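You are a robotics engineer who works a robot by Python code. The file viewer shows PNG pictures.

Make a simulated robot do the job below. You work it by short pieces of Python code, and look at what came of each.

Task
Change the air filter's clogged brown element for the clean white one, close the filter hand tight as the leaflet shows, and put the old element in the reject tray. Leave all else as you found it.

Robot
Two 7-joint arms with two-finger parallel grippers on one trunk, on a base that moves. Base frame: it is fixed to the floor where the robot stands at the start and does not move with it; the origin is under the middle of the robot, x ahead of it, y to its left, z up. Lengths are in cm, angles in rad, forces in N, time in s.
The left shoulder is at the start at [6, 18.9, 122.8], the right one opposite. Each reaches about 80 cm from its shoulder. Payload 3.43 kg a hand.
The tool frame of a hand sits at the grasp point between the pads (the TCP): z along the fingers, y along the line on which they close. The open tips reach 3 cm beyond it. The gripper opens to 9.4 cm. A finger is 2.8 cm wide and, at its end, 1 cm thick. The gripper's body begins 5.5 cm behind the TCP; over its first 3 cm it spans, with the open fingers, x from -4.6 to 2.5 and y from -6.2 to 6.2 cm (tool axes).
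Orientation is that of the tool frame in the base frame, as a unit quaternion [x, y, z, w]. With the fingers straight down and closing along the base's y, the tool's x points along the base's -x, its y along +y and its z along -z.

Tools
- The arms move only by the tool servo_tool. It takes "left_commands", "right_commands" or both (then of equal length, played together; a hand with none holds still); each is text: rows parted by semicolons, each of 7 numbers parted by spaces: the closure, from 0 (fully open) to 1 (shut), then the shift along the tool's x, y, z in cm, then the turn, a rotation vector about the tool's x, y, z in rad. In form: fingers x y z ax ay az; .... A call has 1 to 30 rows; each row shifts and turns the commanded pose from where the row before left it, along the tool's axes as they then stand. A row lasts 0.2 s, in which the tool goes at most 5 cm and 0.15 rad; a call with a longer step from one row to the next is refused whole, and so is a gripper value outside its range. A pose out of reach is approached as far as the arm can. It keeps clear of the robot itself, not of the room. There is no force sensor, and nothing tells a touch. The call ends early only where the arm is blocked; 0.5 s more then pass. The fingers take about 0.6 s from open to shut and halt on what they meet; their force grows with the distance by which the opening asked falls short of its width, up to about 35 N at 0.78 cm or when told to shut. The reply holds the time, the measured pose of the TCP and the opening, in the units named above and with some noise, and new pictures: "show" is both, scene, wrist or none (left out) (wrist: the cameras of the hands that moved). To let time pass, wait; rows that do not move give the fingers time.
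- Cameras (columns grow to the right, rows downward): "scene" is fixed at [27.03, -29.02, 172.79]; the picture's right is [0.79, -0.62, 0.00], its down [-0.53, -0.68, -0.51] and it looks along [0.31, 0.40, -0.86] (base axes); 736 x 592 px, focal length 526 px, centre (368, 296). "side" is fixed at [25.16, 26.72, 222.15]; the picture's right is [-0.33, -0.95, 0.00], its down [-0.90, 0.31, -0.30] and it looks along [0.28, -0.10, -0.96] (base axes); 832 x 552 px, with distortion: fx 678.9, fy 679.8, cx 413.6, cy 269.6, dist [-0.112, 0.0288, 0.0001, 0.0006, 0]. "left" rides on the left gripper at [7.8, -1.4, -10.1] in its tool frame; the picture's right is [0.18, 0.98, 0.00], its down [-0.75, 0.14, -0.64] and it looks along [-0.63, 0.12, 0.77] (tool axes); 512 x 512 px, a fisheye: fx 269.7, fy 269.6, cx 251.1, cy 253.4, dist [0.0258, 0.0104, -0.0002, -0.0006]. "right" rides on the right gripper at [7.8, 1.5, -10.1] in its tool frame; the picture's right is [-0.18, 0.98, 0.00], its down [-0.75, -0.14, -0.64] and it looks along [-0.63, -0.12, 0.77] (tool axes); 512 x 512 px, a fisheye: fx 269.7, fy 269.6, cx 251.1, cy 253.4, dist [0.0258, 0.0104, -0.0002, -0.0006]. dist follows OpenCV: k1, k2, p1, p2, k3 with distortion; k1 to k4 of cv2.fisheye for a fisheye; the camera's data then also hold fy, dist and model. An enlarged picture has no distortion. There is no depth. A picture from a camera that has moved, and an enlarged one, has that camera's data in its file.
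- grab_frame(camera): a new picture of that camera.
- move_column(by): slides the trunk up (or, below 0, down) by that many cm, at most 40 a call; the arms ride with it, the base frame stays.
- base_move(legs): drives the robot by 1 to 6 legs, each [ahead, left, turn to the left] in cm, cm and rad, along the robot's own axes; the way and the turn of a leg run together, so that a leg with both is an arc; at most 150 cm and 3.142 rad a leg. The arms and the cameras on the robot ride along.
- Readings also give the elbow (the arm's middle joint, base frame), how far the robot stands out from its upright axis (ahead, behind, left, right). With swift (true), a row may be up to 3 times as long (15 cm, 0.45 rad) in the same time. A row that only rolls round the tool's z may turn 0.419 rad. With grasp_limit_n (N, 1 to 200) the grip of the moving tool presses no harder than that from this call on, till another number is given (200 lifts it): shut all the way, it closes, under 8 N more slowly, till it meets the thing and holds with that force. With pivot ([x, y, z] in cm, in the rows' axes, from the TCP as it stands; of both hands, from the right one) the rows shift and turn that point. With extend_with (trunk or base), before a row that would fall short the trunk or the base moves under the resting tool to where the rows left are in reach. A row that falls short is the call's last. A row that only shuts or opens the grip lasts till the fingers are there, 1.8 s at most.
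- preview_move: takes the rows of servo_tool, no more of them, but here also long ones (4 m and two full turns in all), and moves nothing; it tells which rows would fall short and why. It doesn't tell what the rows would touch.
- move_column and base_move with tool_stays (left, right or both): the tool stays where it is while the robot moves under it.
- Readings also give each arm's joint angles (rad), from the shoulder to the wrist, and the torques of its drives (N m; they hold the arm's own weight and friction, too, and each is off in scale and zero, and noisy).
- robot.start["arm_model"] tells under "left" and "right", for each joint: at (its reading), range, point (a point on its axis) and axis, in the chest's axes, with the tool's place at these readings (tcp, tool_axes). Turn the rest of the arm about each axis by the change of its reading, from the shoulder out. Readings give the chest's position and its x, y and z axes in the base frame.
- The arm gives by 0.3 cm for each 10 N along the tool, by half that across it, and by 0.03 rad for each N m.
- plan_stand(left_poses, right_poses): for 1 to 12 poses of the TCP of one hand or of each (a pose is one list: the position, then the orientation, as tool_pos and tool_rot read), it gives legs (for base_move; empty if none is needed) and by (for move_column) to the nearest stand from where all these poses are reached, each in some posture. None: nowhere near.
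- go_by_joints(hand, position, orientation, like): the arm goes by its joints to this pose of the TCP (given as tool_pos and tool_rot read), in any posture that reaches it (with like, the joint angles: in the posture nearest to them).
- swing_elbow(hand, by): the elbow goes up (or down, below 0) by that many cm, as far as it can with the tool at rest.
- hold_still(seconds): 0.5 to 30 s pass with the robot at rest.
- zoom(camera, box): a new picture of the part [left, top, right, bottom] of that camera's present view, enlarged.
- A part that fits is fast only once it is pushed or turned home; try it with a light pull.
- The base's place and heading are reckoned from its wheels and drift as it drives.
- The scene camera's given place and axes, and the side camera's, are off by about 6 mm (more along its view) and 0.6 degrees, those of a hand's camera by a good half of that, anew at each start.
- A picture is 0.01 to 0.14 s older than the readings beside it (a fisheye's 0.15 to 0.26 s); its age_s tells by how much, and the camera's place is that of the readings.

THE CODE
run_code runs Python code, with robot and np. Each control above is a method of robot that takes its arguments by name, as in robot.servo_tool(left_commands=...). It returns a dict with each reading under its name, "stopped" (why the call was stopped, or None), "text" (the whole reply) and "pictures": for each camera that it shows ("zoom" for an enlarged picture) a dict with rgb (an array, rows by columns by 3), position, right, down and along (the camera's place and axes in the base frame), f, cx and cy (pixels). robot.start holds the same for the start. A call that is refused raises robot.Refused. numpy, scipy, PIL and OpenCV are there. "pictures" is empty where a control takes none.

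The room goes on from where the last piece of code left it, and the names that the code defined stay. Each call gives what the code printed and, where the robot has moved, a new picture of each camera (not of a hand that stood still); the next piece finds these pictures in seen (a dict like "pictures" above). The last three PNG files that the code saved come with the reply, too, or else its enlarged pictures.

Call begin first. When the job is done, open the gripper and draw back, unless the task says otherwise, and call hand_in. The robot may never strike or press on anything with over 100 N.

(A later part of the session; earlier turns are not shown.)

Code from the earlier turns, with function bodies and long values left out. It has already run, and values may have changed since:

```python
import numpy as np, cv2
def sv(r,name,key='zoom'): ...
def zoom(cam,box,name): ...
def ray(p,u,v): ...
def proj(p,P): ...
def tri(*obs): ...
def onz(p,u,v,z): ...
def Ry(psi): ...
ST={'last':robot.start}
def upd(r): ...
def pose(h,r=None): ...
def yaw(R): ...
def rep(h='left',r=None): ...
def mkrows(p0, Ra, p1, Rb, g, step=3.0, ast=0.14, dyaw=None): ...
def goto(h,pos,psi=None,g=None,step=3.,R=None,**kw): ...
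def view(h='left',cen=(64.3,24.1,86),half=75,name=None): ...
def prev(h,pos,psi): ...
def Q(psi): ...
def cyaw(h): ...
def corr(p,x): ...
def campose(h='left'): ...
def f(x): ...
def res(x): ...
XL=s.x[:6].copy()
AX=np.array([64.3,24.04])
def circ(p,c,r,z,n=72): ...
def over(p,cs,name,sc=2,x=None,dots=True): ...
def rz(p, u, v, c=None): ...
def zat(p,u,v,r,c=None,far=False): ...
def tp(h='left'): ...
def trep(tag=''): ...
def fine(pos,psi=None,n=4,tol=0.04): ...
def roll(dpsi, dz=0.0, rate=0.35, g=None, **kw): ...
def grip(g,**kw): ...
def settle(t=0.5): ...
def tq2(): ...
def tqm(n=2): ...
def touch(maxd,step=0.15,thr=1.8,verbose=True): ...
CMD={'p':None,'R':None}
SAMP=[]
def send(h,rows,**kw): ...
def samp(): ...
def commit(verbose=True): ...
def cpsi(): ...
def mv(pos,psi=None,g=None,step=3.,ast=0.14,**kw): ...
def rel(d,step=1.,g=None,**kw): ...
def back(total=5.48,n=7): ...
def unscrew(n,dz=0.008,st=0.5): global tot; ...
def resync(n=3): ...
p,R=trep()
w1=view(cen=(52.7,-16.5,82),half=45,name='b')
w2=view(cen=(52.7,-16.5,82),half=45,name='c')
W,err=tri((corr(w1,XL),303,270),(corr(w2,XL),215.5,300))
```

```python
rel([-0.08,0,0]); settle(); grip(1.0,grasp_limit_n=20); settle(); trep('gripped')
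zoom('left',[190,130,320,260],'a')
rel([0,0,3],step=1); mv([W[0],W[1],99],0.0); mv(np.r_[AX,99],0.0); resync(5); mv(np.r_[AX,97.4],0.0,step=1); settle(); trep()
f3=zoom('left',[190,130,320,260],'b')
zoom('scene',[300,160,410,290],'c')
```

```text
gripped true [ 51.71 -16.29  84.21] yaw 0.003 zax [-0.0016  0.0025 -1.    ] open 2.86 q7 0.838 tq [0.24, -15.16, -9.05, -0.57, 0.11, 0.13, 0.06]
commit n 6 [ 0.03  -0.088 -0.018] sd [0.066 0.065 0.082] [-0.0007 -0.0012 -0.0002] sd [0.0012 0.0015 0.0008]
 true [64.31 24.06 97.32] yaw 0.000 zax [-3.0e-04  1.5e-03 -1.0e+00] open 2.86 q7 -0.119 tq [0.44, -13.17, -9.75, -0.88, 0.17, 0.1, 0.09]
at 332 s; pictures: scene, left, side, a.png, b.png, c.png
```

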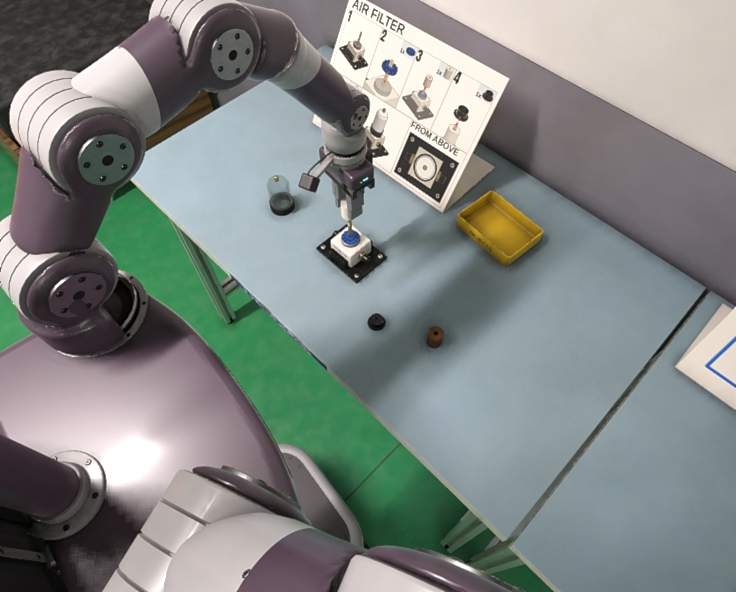

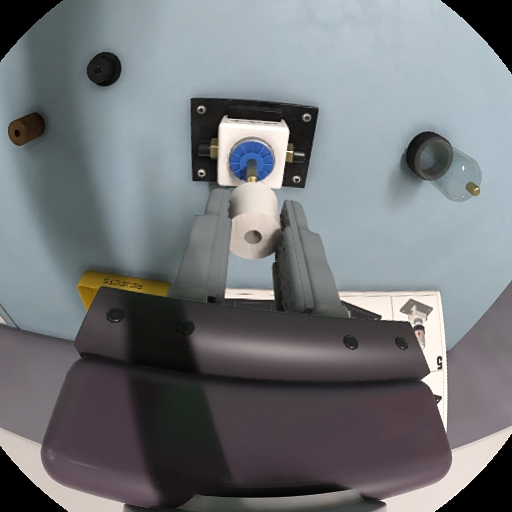

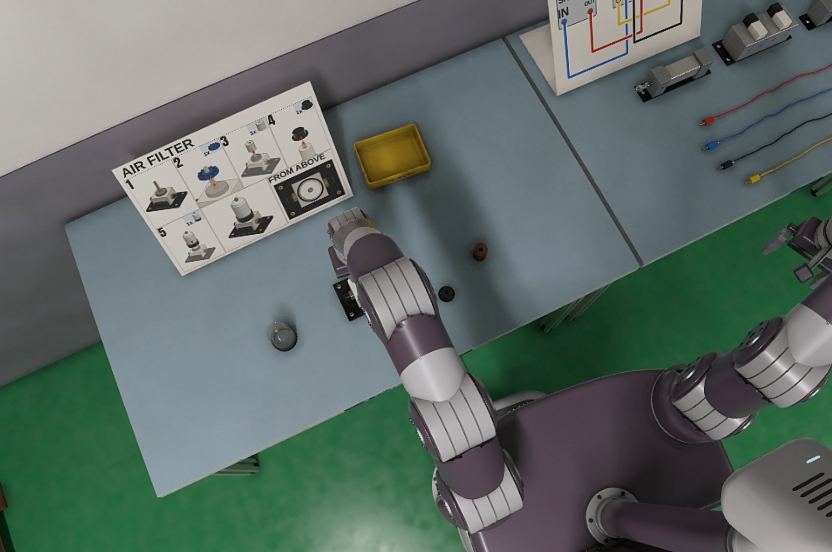

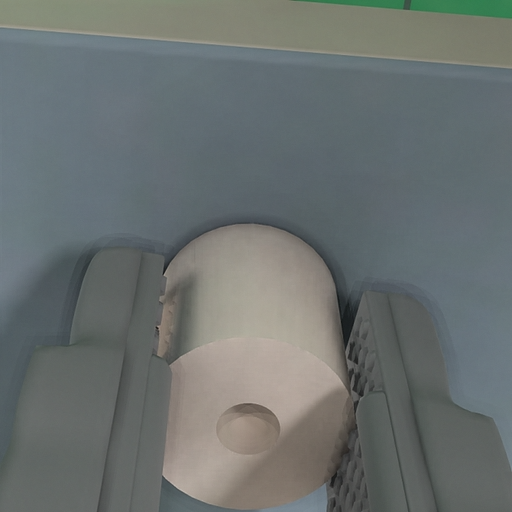

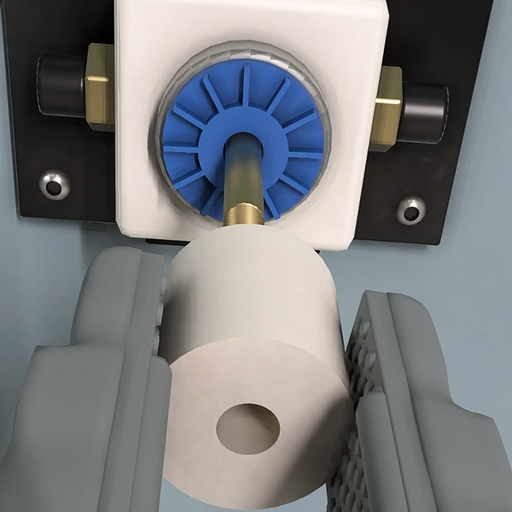

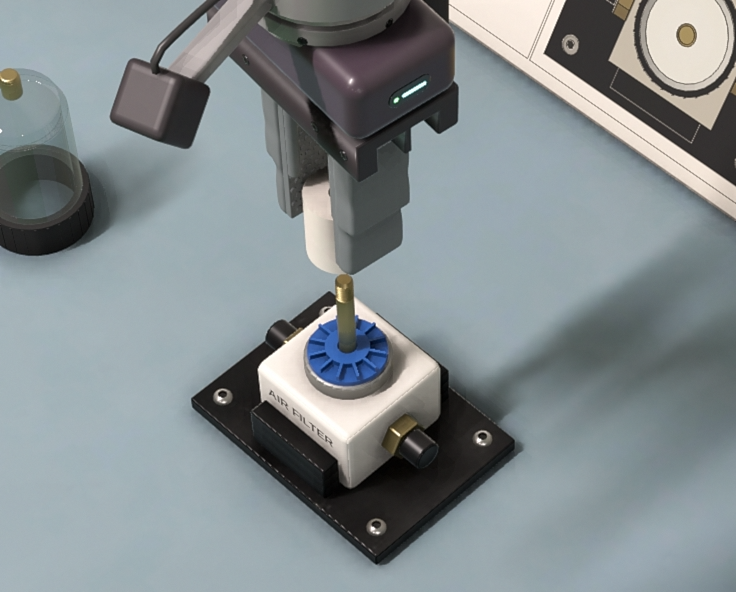

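```python
rel([0,-0.06,-1.5],step=0.5); settle(); trep()
zoom('left',[190,130,320,260],'a')
print(touch(1.8,step=0.2,thr=2.0)); settle(); trep()
zoom('left',[190,130,320,260],'b')
zoom('scene',[300,160,410,290],'c')
```

```text
true [64.18 23.97 95.82] yaw 0.000 zax [-3.2e-03 -3.0e-04 -1.0e+00] open 2.86 q7 -0.119 tq [0.25, -13.28, -9.87, -1.1, 0.12, 0.18, 0.14]
  d 0.20 [64.28 23.85 95.6 ] f -0.35
  d 0.40 [64.28 23.9  95.35] f -0.19
  d 0.60 [64.37 24.   95.24] f -0.27
  d 0.80 [64.27 24.   94.95] f -0.43
  d 1.00 [64.22 23.84 94.82] f -0.40
  d 1.20 [64.34 23.95 94.67] f -0.17
  d 1.40 [64.28 23.84 94.49] f -0.14
  d 1.60 [64.27 24.   94.28] f -0.18
  d 1.80 [64.29 23.83 94.01] f -0.19
(False, 1.7999999999999998)
 true [64.29 23.82 94.02] yaw 0.001 zax [-2.3e-03 -6.0e-04 -1.0e+00] open 2.86 q7 -0.119 tq [0.2, -13.18, -9.53, -0.56, 0.14, 0.13, 0.11]
at 340 s; pictures: scene, left, side, a.png, b.png, c.png
```

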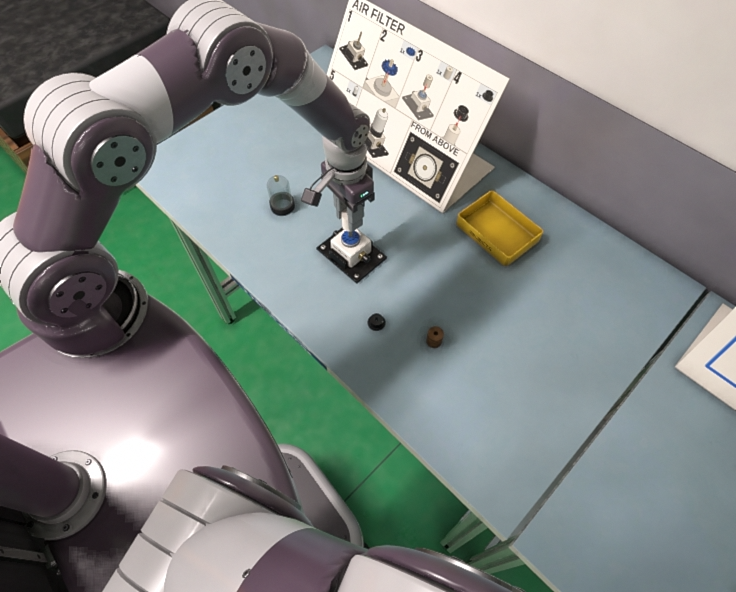

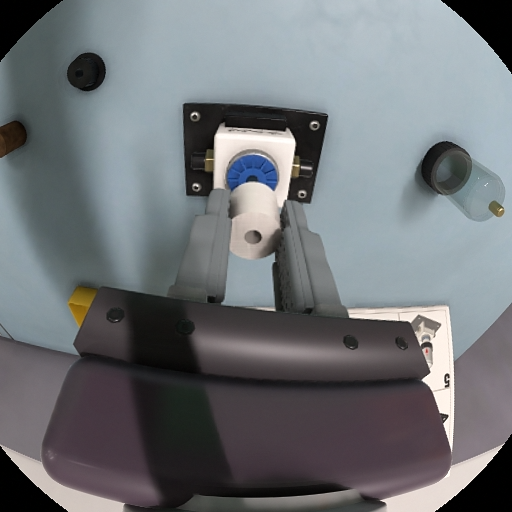

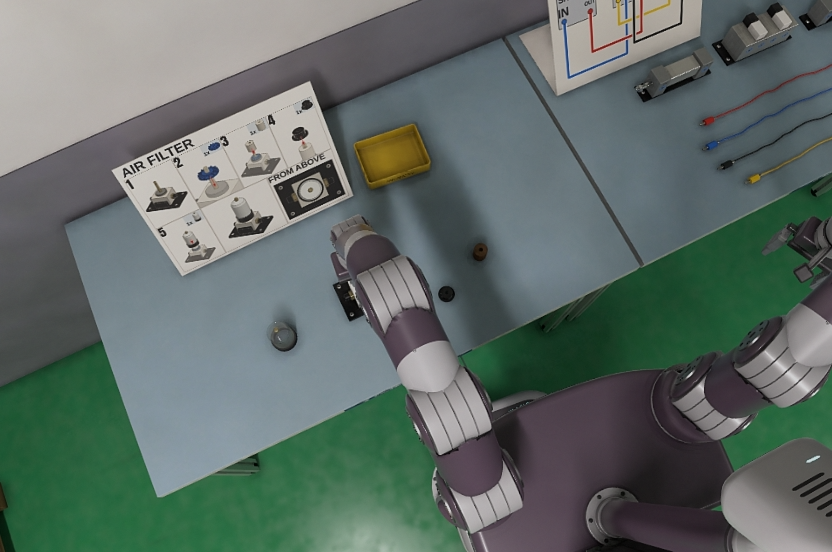

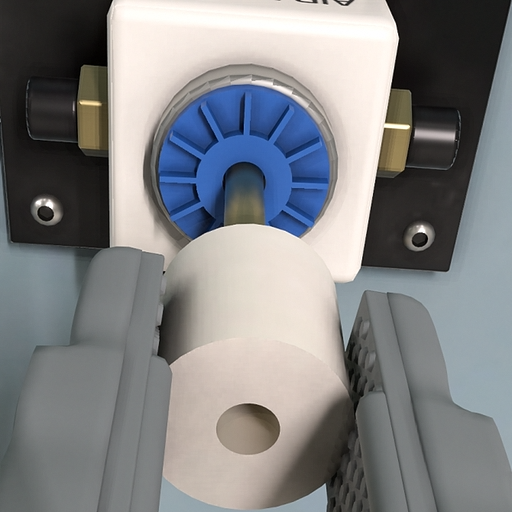

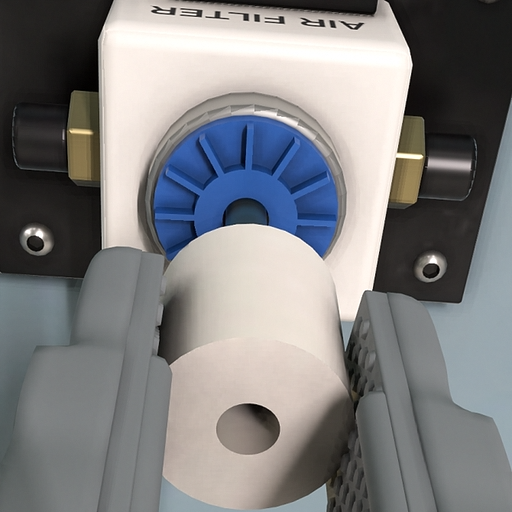

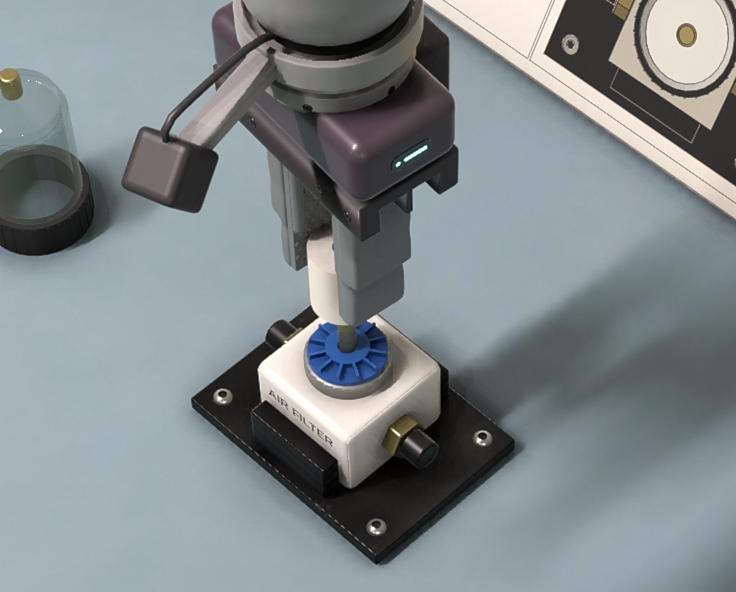

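```python
print(touch(2.7,step=0.45,thr=2.2)); print(touch(1.2,step=0.15,thr=1.8)); settle(); trep()
zoom('left',[190,130,320,260],'b')
zoom('scene',[300,160,410,290],'c')
```

```text
d 0.45 [64.39 24.   93.48] f 0.13
  d 0.90 [64.32 23.92 93.04] f -0.00
  d 1.35 [64.33 23.95 92.74] f 0.28
  d 1.80 [64.36 24.02 92.06] f 0.07
  d 2.25 [64.25 24.01 91.81] f -0.37
  d 2.70 [64.28 23.98 91.33] f -0.28
(False, 2.7)
  d 0.15 [64.22 24.04 91.18] f 0.66
  d 0.30 [64.35 23.98 91.22] f 0.22
  d 0.45 [64.39 24.   90.98] f 0.31
  d 0.60 [64.34 23.97 90.7 ] f 0.20
  d 0.75 [64.19 24.04 90.69] f 1.71
  d 0.90 [64.19 24.06 90.68] f 3.16
(True, 0.9)
 true [64.19 24.06 90.68] yaw -0.001 zax [ 0.0034 -0.0014 -1.    ] open 2.86 q7 -0.122 tq [0.79, -10.86, -7.51, 0.72, 0.04, 0.16, 0.09]
at 350 s; pictures: scene, left, side, b.png, c.png
```

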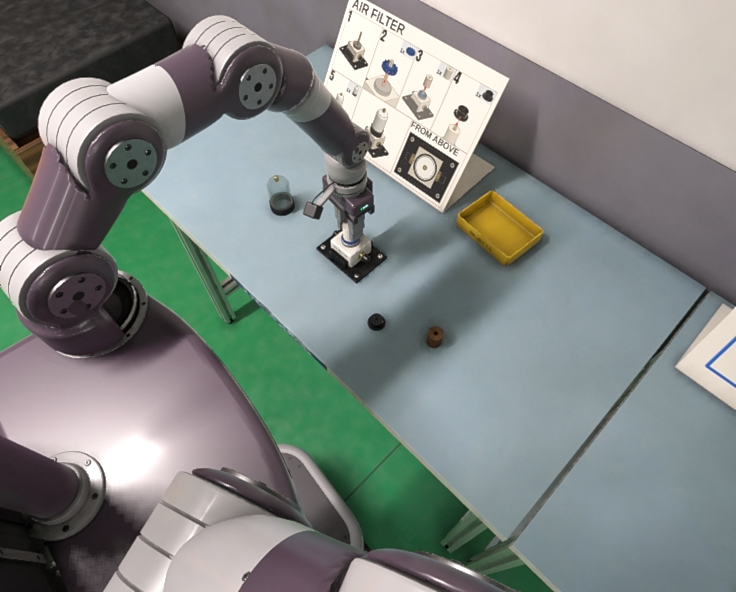

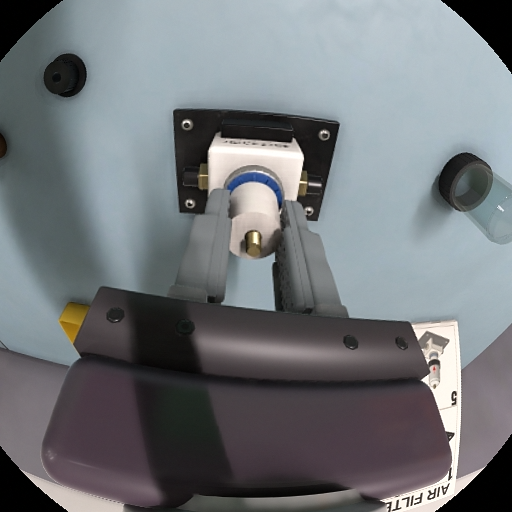

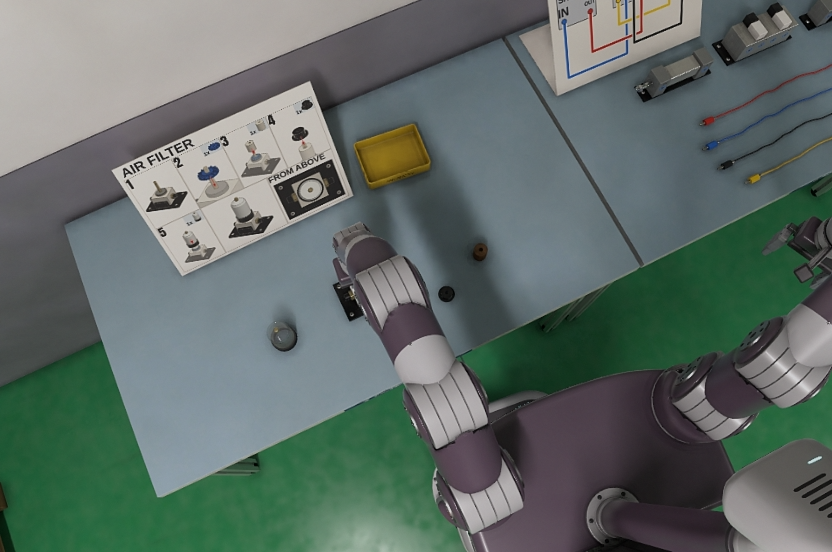

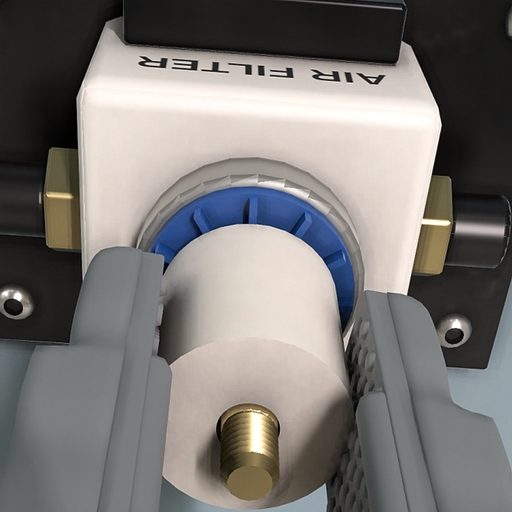

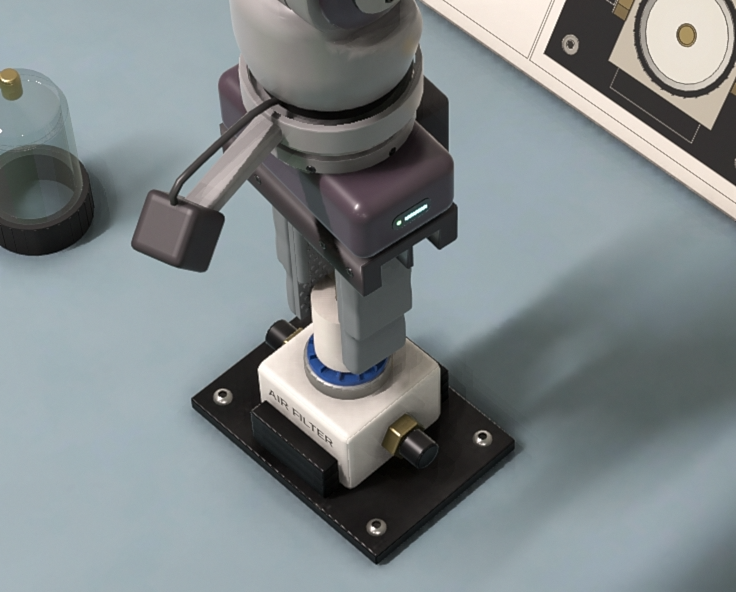

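```python
rel([0,0,0.15]); grip(0.45); rel([0,0,6.5],step=1.5); settle(); trep()
zoom('left',[200,140,310,250],'a')
mv([58.03,7.88,97],0.4,g=0.5); mv([58.03,7.88,86],0.4,step=2); resync(3); mv([58.03,7.88,83.35],0.4,step=1); settle(); trep()
zoom('left',[190,130,320,260],'b')
```

```text
true [64.32 23.99 97.  ] yaw 0.000 zax [-2.e-03  1.e-04 -1.e+00] open 5.12 q7 -0.119 tq [0.08, -12.61, -9.59, -1.23, 0.11, 0.2, 0.08]
commit n 4 [ 0.032  0.012 -0.105] sd [0.048 0.03  0.123] [ 0.0015 -0.0006 -0.0005] sd [0.0004 0.0014 0.0031]
 true [57.92  7.92 83.47] yaw 0.404 zax [-8.0e-04  2.6e-03 -1.0e+00] open 4.74 q7 0.689 tq [0.34, -12.66, -8.37, 0.5, 0.13, 0.13, 0.08]
at 360 s; pictures: scene, left, side, a.png, b.png
```

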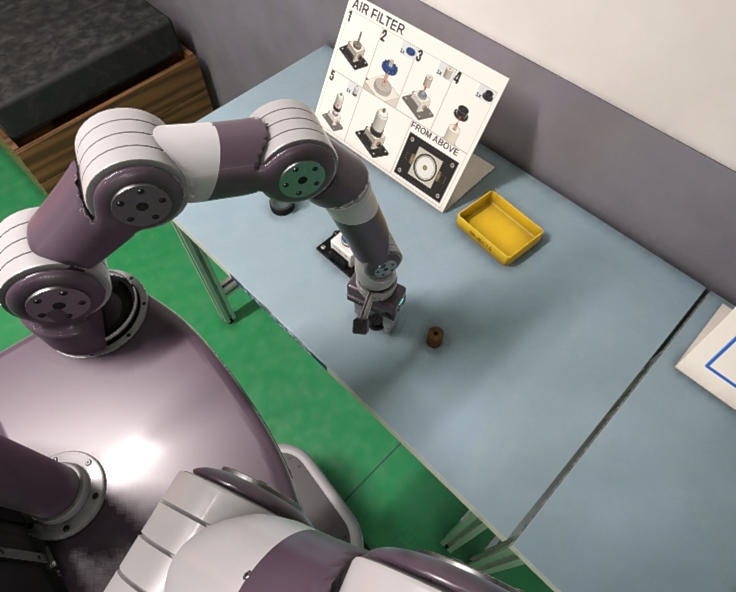

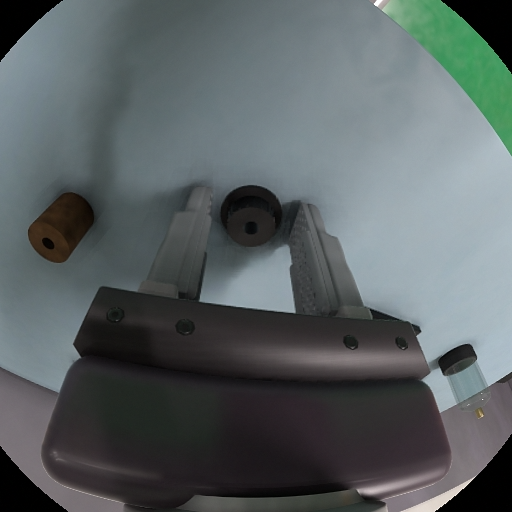

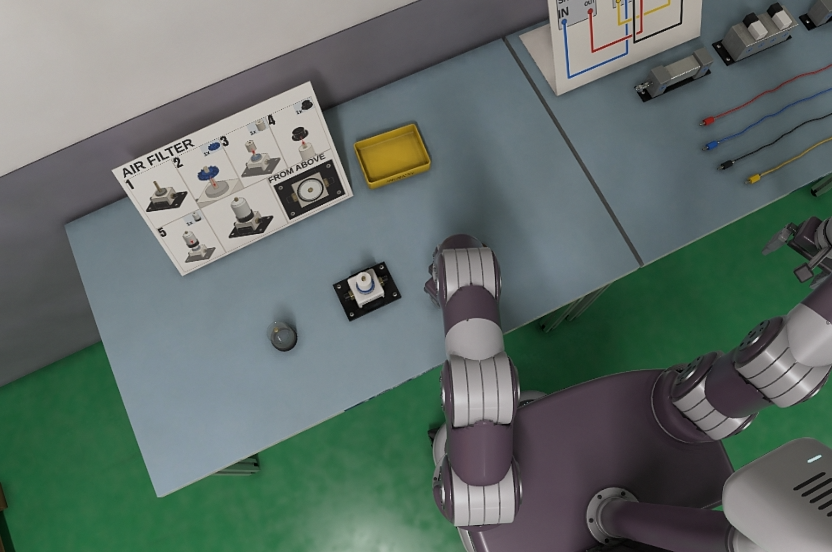

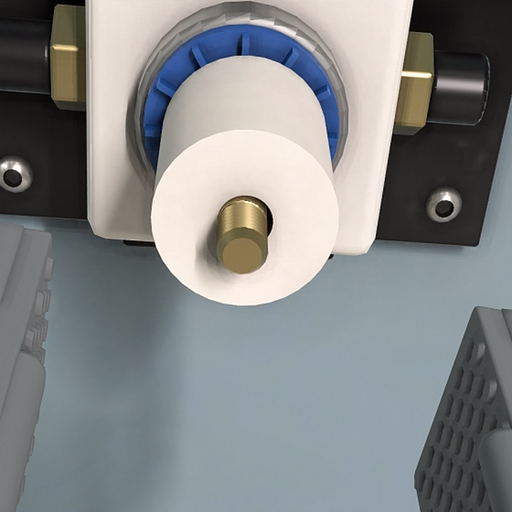

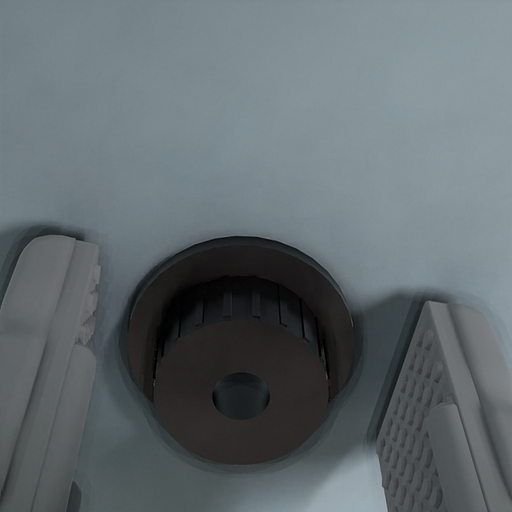

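```python
send('left',[[0.5,0,-0.09,0,0,0,0]]); grip(1.0,grasp_limit_n=200); settle(); trep('gripped')
zoom('left',[190,130,320,260],'a')
rel([0,0,3],step=1); mv([58.03,7.88,98],0.4); mv(np.r_[AX,98],0.4); 
SAMP.clear()
for k in range(6): roll(2.5/6,rate=0.41); samp()
commit()
mv(np.r_[AX,95.6],2.9,step=1); settle(); trep()
g3=zoom('left',[190,130,320,260],'b')
zoom('scene',[300,160,410,290],'c')
```

```text
gripped true [57.85  7.85 83.45] yaw 0.402 zax [-0.0025 -0.0053 -1.    ] open 2.4 q7 0.656 tq [0.12, -12.98, -8.02, 0.57, 0.18, 0.17, 0.09]
commit n 6 [-0.079  0.077  0.024] sd [0.069 0.049 0.071] [-0.0011 -0.0005  0.0009] sd [0.0018 0.0018 0.0026]
 true [64.28 24.19 95.54] yaw 2.896 zax [-2.e-03 -2.e-04 -1.e+00] open 2.4 q7 2.773 tq [0.48, -12.89, -9.67, -1.1, 0.14, 0.14, 0.08]
at 373 s; pictures: scene, left, side, a.png, b.png, c.png
```

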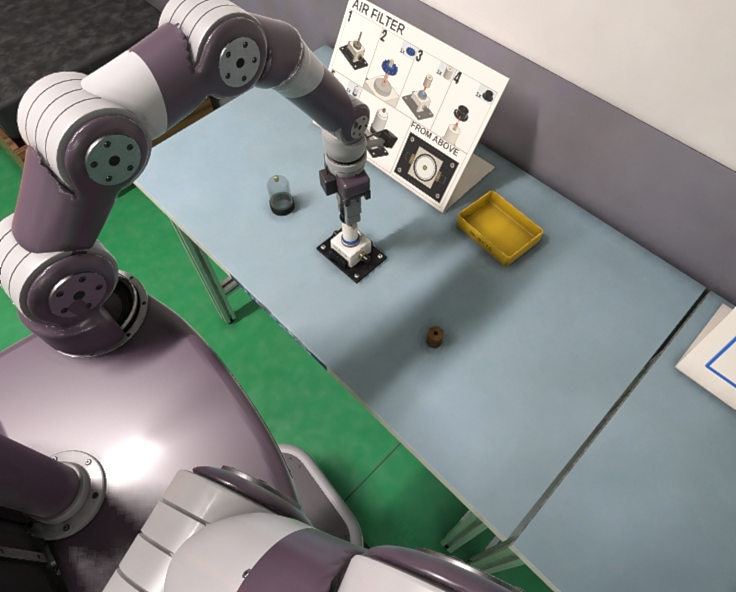

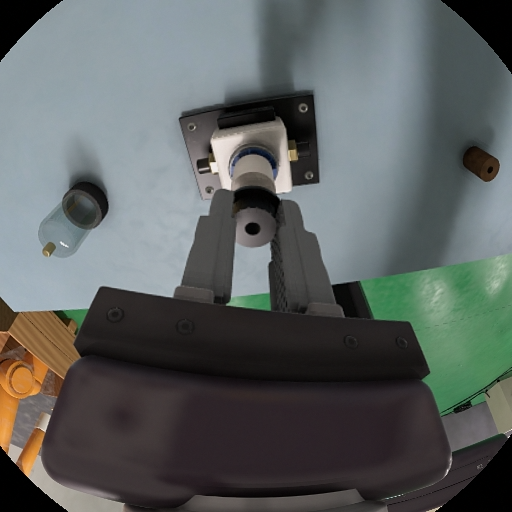

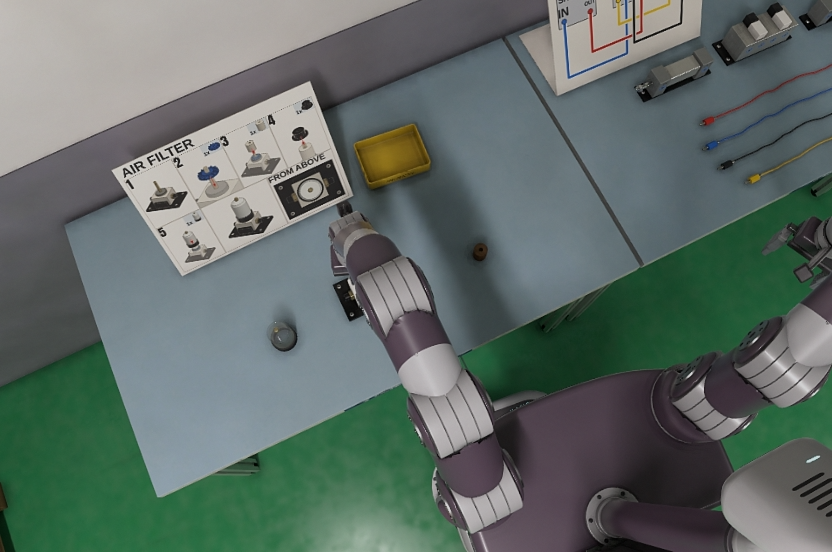

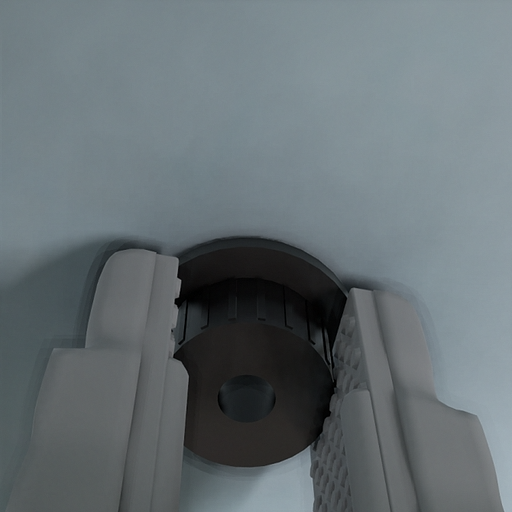

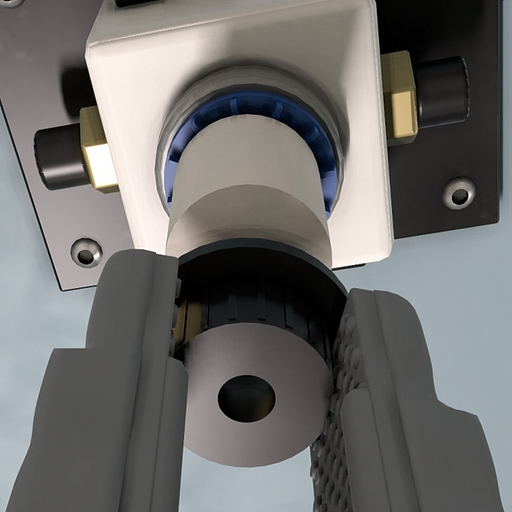

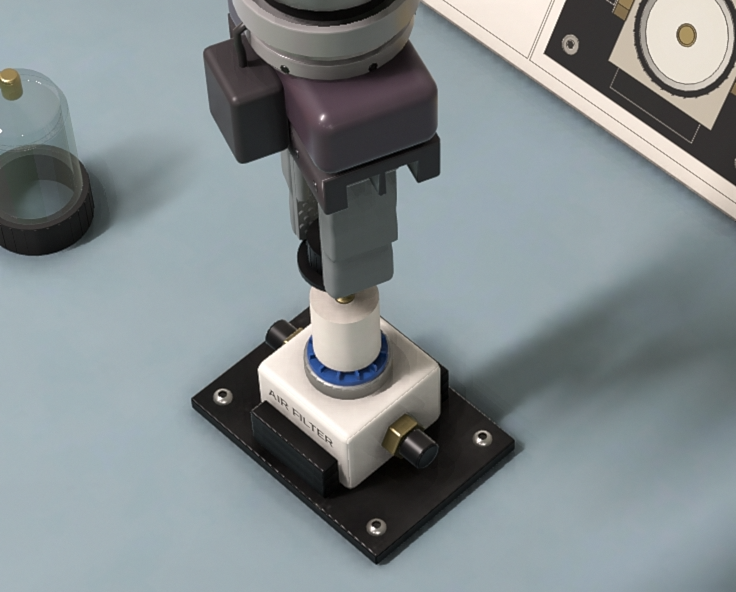

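```python
rel([0.02,-0.04,-0.9],step=0.45); settle(); trep()
print(touch(1.6,step=0.12,thr=1.6)); settle(); trep(); print(CMD['p'])
zoom('left',[190,130,320,260],'b')
zoom('scene',[300,160,410,290],'c')
```

```text
true [64.31 24.04 94.61] yaw 2.897 zax [-0.002  -0.0027 -1.    ] open 2.4 q7 2.775 tq [0.15, -13.16, -9.79, -0.86, 0.13, 0.2, 0.09]
  d 0.12 [64.27 24.18 94.5 ] f -0.05
  d 0.24 [64.29 23.96 94.59] f 0.12
  d 0.36 [64.25 24.07 94.33] f 0.45
  d 0.48 [64.45 24.24 94.29] f 0.45
  d 0.60 [64.28 23.99 94.09] f 1.29
  d 0.72 [64.4  24.05 94.07] f 0.68
  d 0.84 [64.38 24.08 93.82] f 0.47
  d 0.96 [64.44 23.91 93.68] f 0.66
  d 1.08 [64.44 23.91 93.67] f 2.32
(True, 1.08)
 true [64.44 23.91 93.67] yaw 2.897 zax [ 9.e-04 -3.e-04 -1.e+00] open 2.41 q7 2.773 tq [0.42, -11.35, -7.57, 0.69, 0.1, 0.85, 0.11]
[64.32 24.   93.62]
at 381 s; pictures: scene, left, side, b.png, c.png
```

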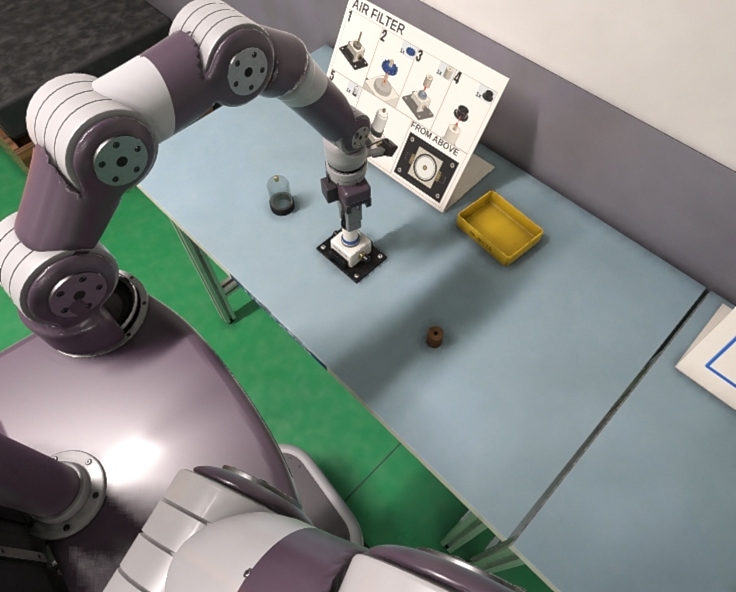

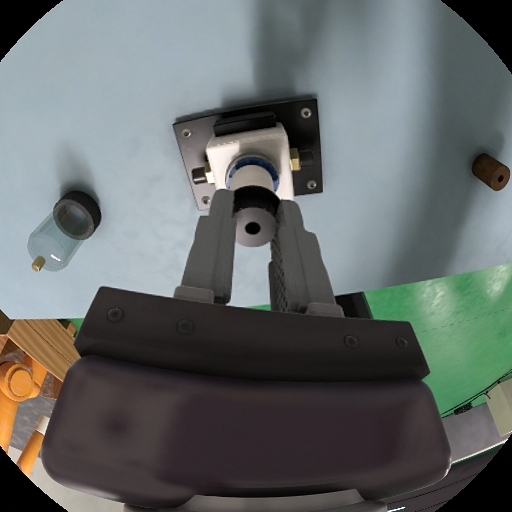

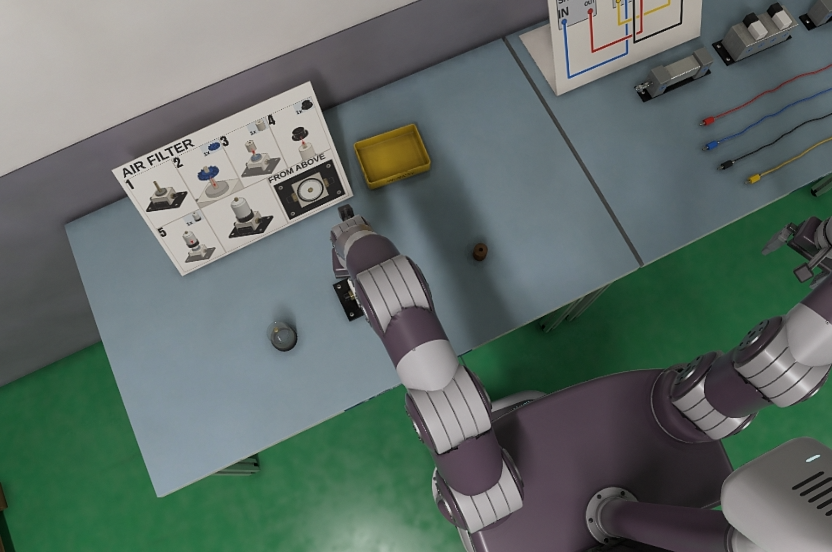

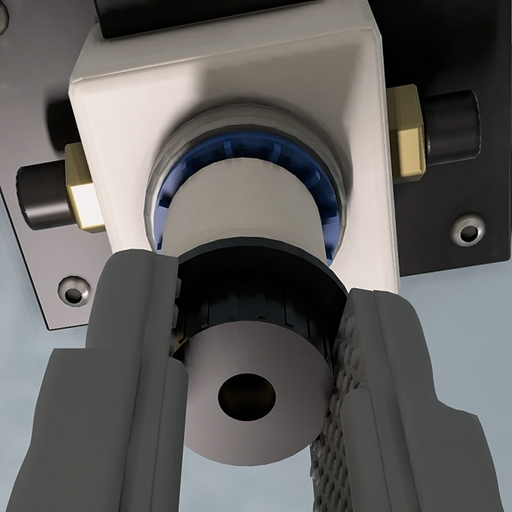

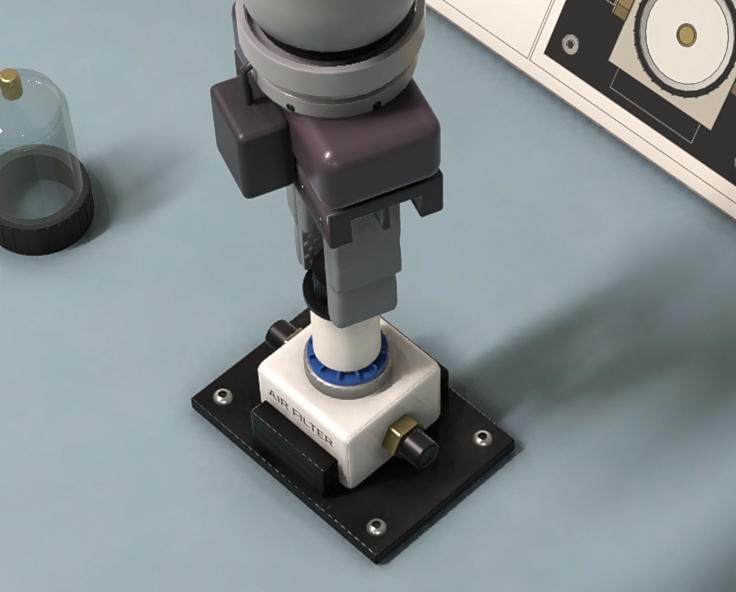

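```python
rel([0.06,0.02,-0.05]); tot=0
def screw(n,dz=0.008,st=0.5,lim=-0.2):
    global tot
    L=[]; hit=False
    for k in range(n):
        roll(-st,-dz,rate=0.25); tot+=st; p,R=tp(); t=ST['last']['left_joint torques']
        L.append('%.1f:z%.2f/%.1f/%.2f/t7 %.2f'%(tot,p[2],t[1],t[5],t[6]))
        if t[6]<lim: hit=True; break
    print('\n'.join(L)); return hit
print(screw(11)); settle(); trep()
rel([0,0,0.5]); settle(); trep('pull'); rel([0,0,-0.3]); settle(); trep()
zoom('left',[190,130,320,260],'b')
zoom('scene',[300,160,410,290],'c')
```

```text
0.5:z93.71/-12.4/0.32/t7 0.09
1.0:z93.65/-12.5/0.12/t7 0.09
1.5:z93.58/-13.2/0.21/t7 0.08
2.0:z93.70/-12.7/-0.44/t7 -0.06
2.5:z93.51/-12.9/-0.61/t7 0.15
3.0:z93.50/-12.9/-0.63/t7 0.08
3.5:z93.61/-13.5/-0.41/t7 0.20
4.0:z93.56/-13.1/-0.17/t7 0.02
4.5:z93.47/-12.7/0.26/t7 0.18
5.0:z93.64/-12.6/0.45/t7 0.10
5.5:z93.64/-13.5/0.47/t7 0.14
False
 true [64.32 24.09 93.64] yaw -2.599 zax [-3.0e-04  3.6e-03 -1.0e+00] open 2.41 q7 -2.712 tq [-0.65, -13.01, -8.43, -0.17, 0.27, 0.64, 0.09]
pull true [64.32 24.08 93.65] yaw -2.599 zax [-6.0e-04  3.4e-03 -1.0e+00] open 2.41 q7 -2.71 tq [-0.28, -17.63, -12.49, -1.69, 0.27, 1.06, 0.06]
 true [64.33 24.09 93.64] yaw -2.598 zax [-3.0e-04  3.6e-03 -1.0e+00] open 2.41 q7 -2.712 tq [-0.6, -15.02, -10.54, -0.22, 0.33, 0.74, 0.11]
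at 392 s; pictures: scene, left, side, b.png, c.png
```

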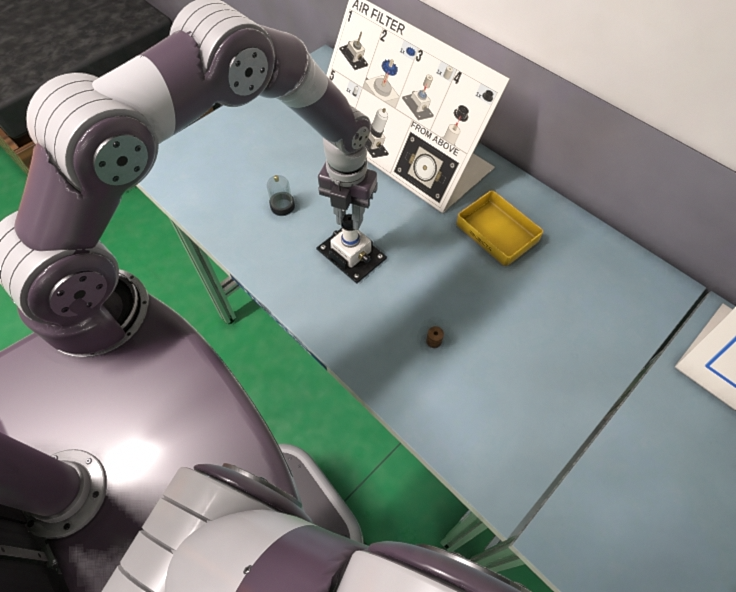

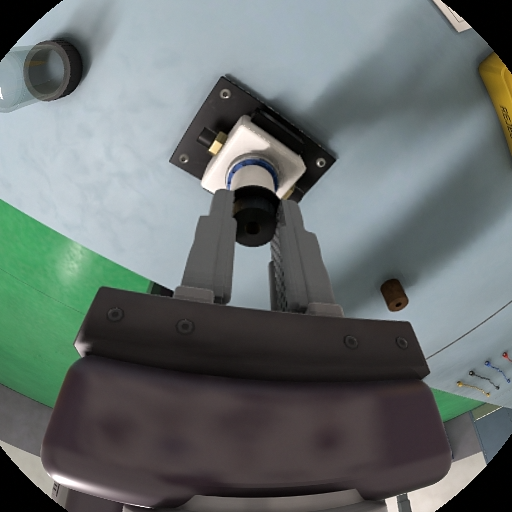

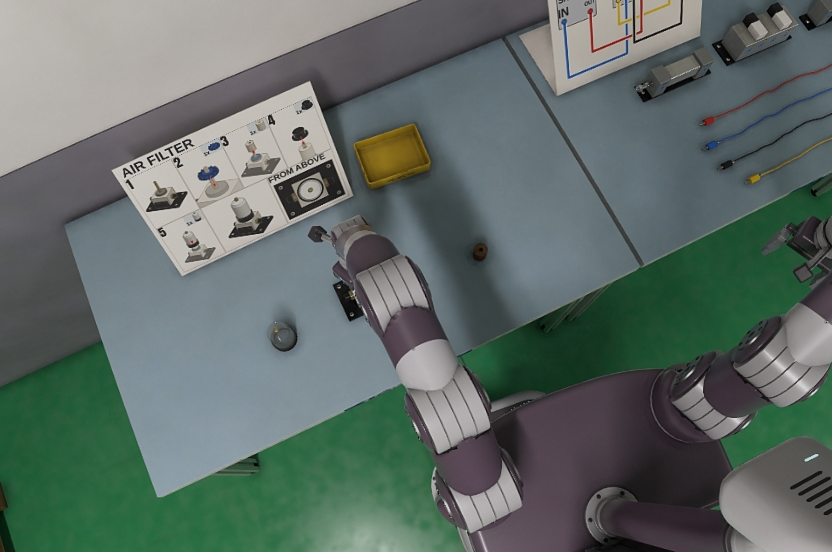

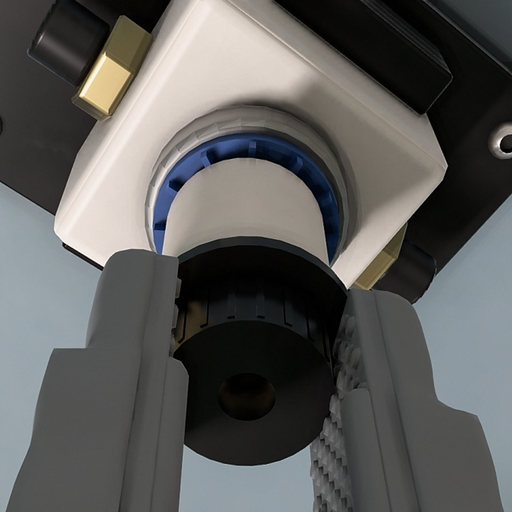

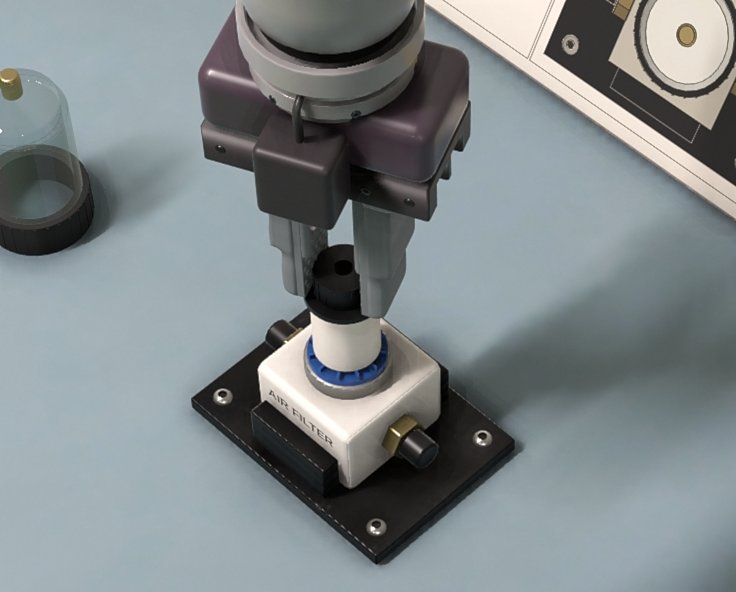

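```python
for it in range(3):
    zc=93.62-tot/(2*np.pi)*0.1
    grip(0.55); SAMP.clear()
    d=2.9-cpsi()
    for k in range(5): roll(d/5,rate=0.41); samp()
    commit()
    mv(np.r_[AX[0]+0.02,AX[1],zc],2.9); settle()
    grip(1.0,grasp_limit_n=18); settle(); trep('gripped'); rel([0,0,-0.08])
    hit=screw(11,lim=-0.08)
    if hit: break
print(hit); settle(); trep()
zoom('left',[190,130,320,260],'b')
zoom('scene',[300,160,410,290],'c')
```

```text
commit n 5 [ 0.013 -0.047  0.151] sd [0.051 0.074 0.087] [-0.0025 -0.0011  0.0066] sd [0.0022 0.0015 0.0006]
gripped true [64.25 24.05 93.51] yaw 2.893 zax [-4.9e-03  7.0e-04 -1.0e+00] open 2.53 q7 2.777 tq [0.35, -12.85, -9.29, -0.93, 0.14, -0.06, 0.1]
6.0:z93.42/-12.5/0.03/t7 0.20
6.5:z93.41/-12.3/0.10/t7 0.03
7.0:z93.52/-13.1/0.16/t7 0.10
7.5:z93.40/-12.3/0.82/t7 0.05
8.0:z93.48/-11.6/0.53/t7 0.09
8.5:z93.57/-13.2/0.55/t7 0.00
9.0:z93.36/-12.7/0.47/t7 0.12
9.5:z93.34/-13.0/0.61/t7 0.05
10.0:z93.36/-13.3/0.32/t7 0.02
10.5:z93.38/-13.1/0.00/t7 0.00
11.0:z93.37/-14.4/-0.48/t7 0.03
commit n 5 [0.067 0.05  0.013] sd [0.045 0.063 0.113] [0.0005 0.0027 0.0007] sd [0.0021 0.0021 0.0013]
gripped true [64.25 24.07 93.53] yaw 2.894 zax [ 0.0019 -0.0016 -1.    ] open 2.46 q7 2.77 tq [0.61, -12.38, -8.75, -0.59, 0.19, 0.05, 0.06]
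11.5:z93.51/-12.2/0.51/t7 0.02
12.0:z93.40/-11.9/0.75/t7 0.02
12.5:z93.45/-12.1/0.07/t7 0.04
13.0:z93.46/-12.6/0.07/t7 0.17
13.5:z93.46/-13.0/-0.24/t7 0.08
14.0:z93.41/-12.2/0.30/t7 0.13
14.5:z93.47/-11.8/0.55/t7 0.05
15.0:z93.43/-11.9/0.64/t7 0.03
15.5:z93.51/-13.1/0.38/t7 0.05
16.0:z93.39/-12.4/0.05/t7 0.10
16.5:z93.35/-13.4/0.19/t7 0.07
commit n 5 [-0.007 -0.045  0.094] sd [0.059 0.047 0.101] [ 0.0012 -0.0013  0.0029] sd [0.0011 0.0031 0.0008]
gripped true [64.27 24.11 93.4 ] yaw 2.895 zax [-1.2e-03 -5.0e-04 -1.0e+00] open 2.51 q7 2.775 tq [1.6, -13.35, -9.09, -0.12, -0.08, 0.42, 0.1]
17.0:z93.36/-12.5/-0.27/t7 0.14
17.5:z93.31/-12.7/0.05/t7 0.03
18.0:z93.35/-12.4/0.00/t7 0.09
18.5:z93.26/-12.3/0.40/t7 0.19
19.0:z93.31/-12.6/0.74/t7 0.02
19.5:z93.28/-12.3/0.88/t7 0.08
20.0:z93.32/-12.3/0.75/t7 0.08
20.5:z93.22/-12.8/0.58/t7 0.05
21.0:z93.38/-12.6/0.79/t7 0.06
21.5:z93.27/-13.4/0.41/t7 0.18
22.0:z93.31/-13.2/0.79/t7 0.09
False
 true [64.34 24.09 93.31] yaw -2.602 zax [-0.0034 -0.0032 -1.    ] open 2.51 q7 -2.731 tq [1.35, -13.73, -9.2, -0.32, -0.21, 0.71, 0.06]
at 447 s; pictures: scene, side, b.png, c.png
```

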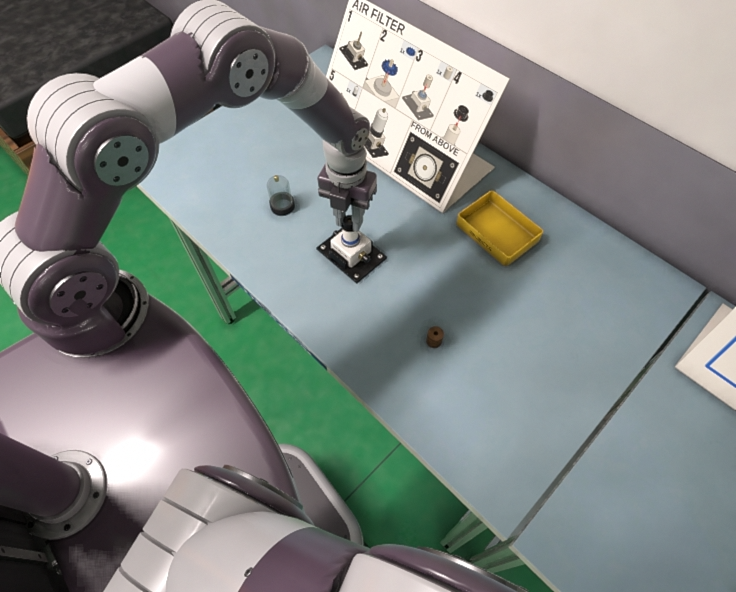

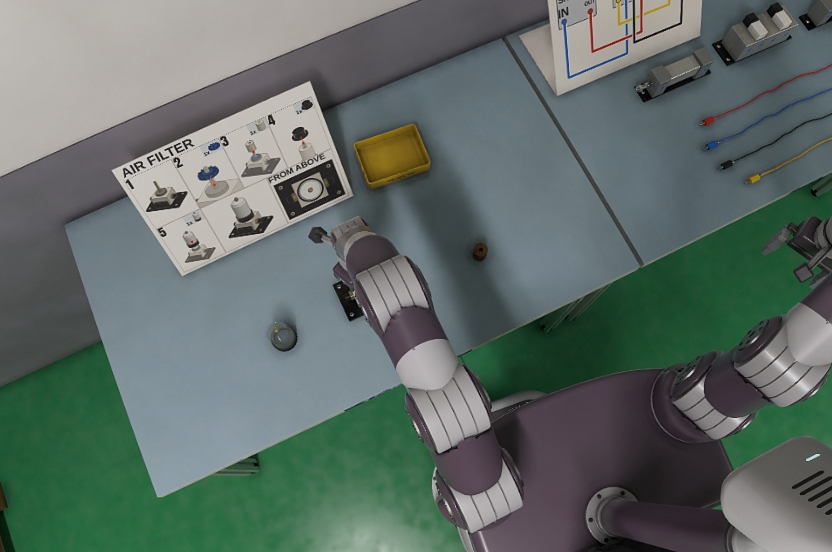

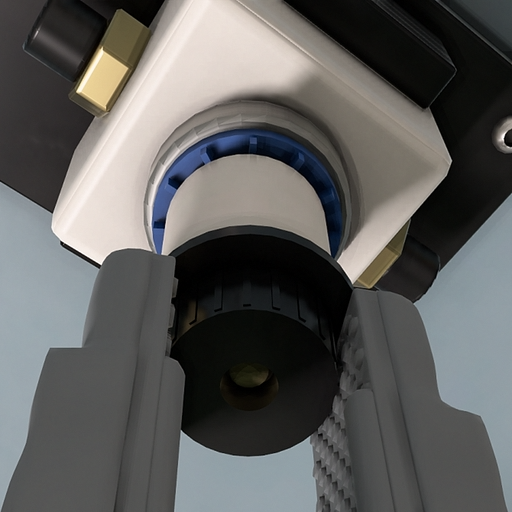

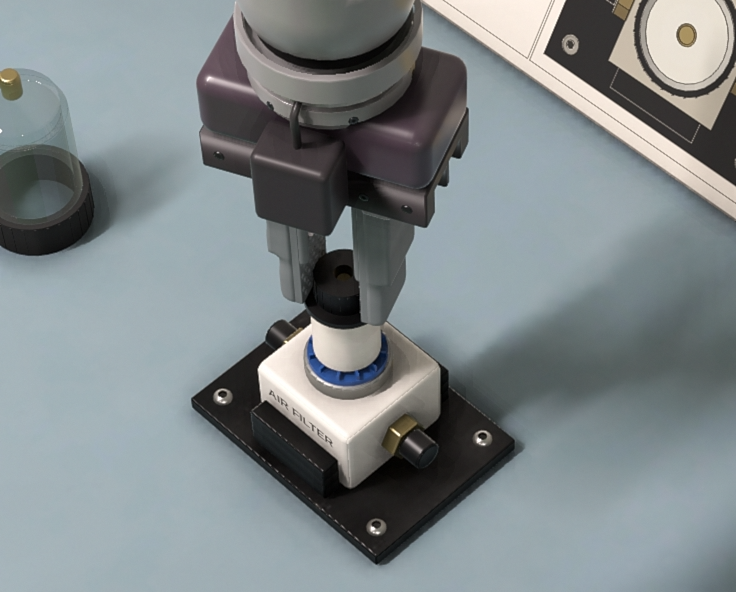

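```python
grip(0.55); SAMP.clear()
d=2.9-cpsi()
for k in range(5): roll(d/5,rate=0.41); samp()
commit()
mv(np.r_[AX[0]+0.05,AX[1],93.22],2.9); settle()
grip(1.0,grasp_limit_n=18); settle(); trep('gripped'); rel([0,0,-0.05]); settle()
zoom('left',[190,130,320,260],'a')
hit=screw(8,dz=0.004,st=0.25,lim=-0.1)
if not hit: hit=screw(34,dz=0.0015,st=0.1,lim=-0.12)
print(hit); settle(); trep(); settle(); trep()
zoom('left',[190,130,320,260],'b')
zoom('scene',[300,160,410,290],'c')
```

```text
commit n 5 [0.018 0.038 0.14 ] sd [0.085 0.081 0.07 ] [0.0022 0.0005 0.0008] sd [0.0023 0.0017 0.0028]
gripped true [64.3  24.17 93.25] yaw 2.896 zax [-0.0018 -0.002  -1.    ] open 2.5 q7 2.772 tq [0.24, -13.39, -9.98, -1.09, 0.13, 0.11, 0.11]
22.2:z93.18/-12.2/0.06/t7 0.07
22.5:z93.24/-13.0/-0.05/t7 0.07
22.8:z93.21/-12.2/-0.03/t7 0.05
23.0:z93.13/-12.5/0.06/t7 0.15
23.2:z93.26/-12.3/-0.06/t7 0.12
23.5:z93.22/-12.4/0.05/t7 0.11
23.8:z93.18/-12.7/-0.12/t7 0.12
24.0:z93.17/-12.6/0.24/t7 0.01
24.1:z93.15/-12.1/-0.02/t7 0.01
24.2:z93.23/-13.2/-0.21/t7 0.02
24.3:z93.20/-12.8/-0.14/t7 0.03
24.4:z93.16/-11.7/-0.06/t7 -0.08
24.5:z93.20/-12.2/0.01/t7 -0.01
24.6:z93.18/-12.7/-0.04/t7 -0.02
24.7:z93.26/-13.6/0.04/t7 0.08
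24.8:z93.15/-13.9/0.18/t7 0.00
24.9:z93.17/-14.1/-0.15/t7 0.06
25.0:z93.21/-13.0/0.04/t7 -0.07
25.1:z93.25/-12.9/0.05/t7 -0.05
25.2:z93.18/-13.3/0.30/t7 -0.06
25.3:z93.24/-14.0/0.30/t7 -0.14
True
 true [64.22 23.97 93.1 ] yaw -0.404 zax [-0.0026 -0.0042 -1.    ] open 2.5 q7 -0.532 tq [1.43, -13.14, -9.31, -0.65, -0.15, 0.58, -0.03]
 true [64.22 23.97 93.1 ] yaw -0.405 zax [-0.0025 -0.0042 -1.    ] open 2.5 q7 -0.532 tq [1.03, -13.33, -9.24, -0.1, -0.04, 0.43, -0.01]
at 469 s; pictures: scene, left, side, a.png, b.png, c.png
```

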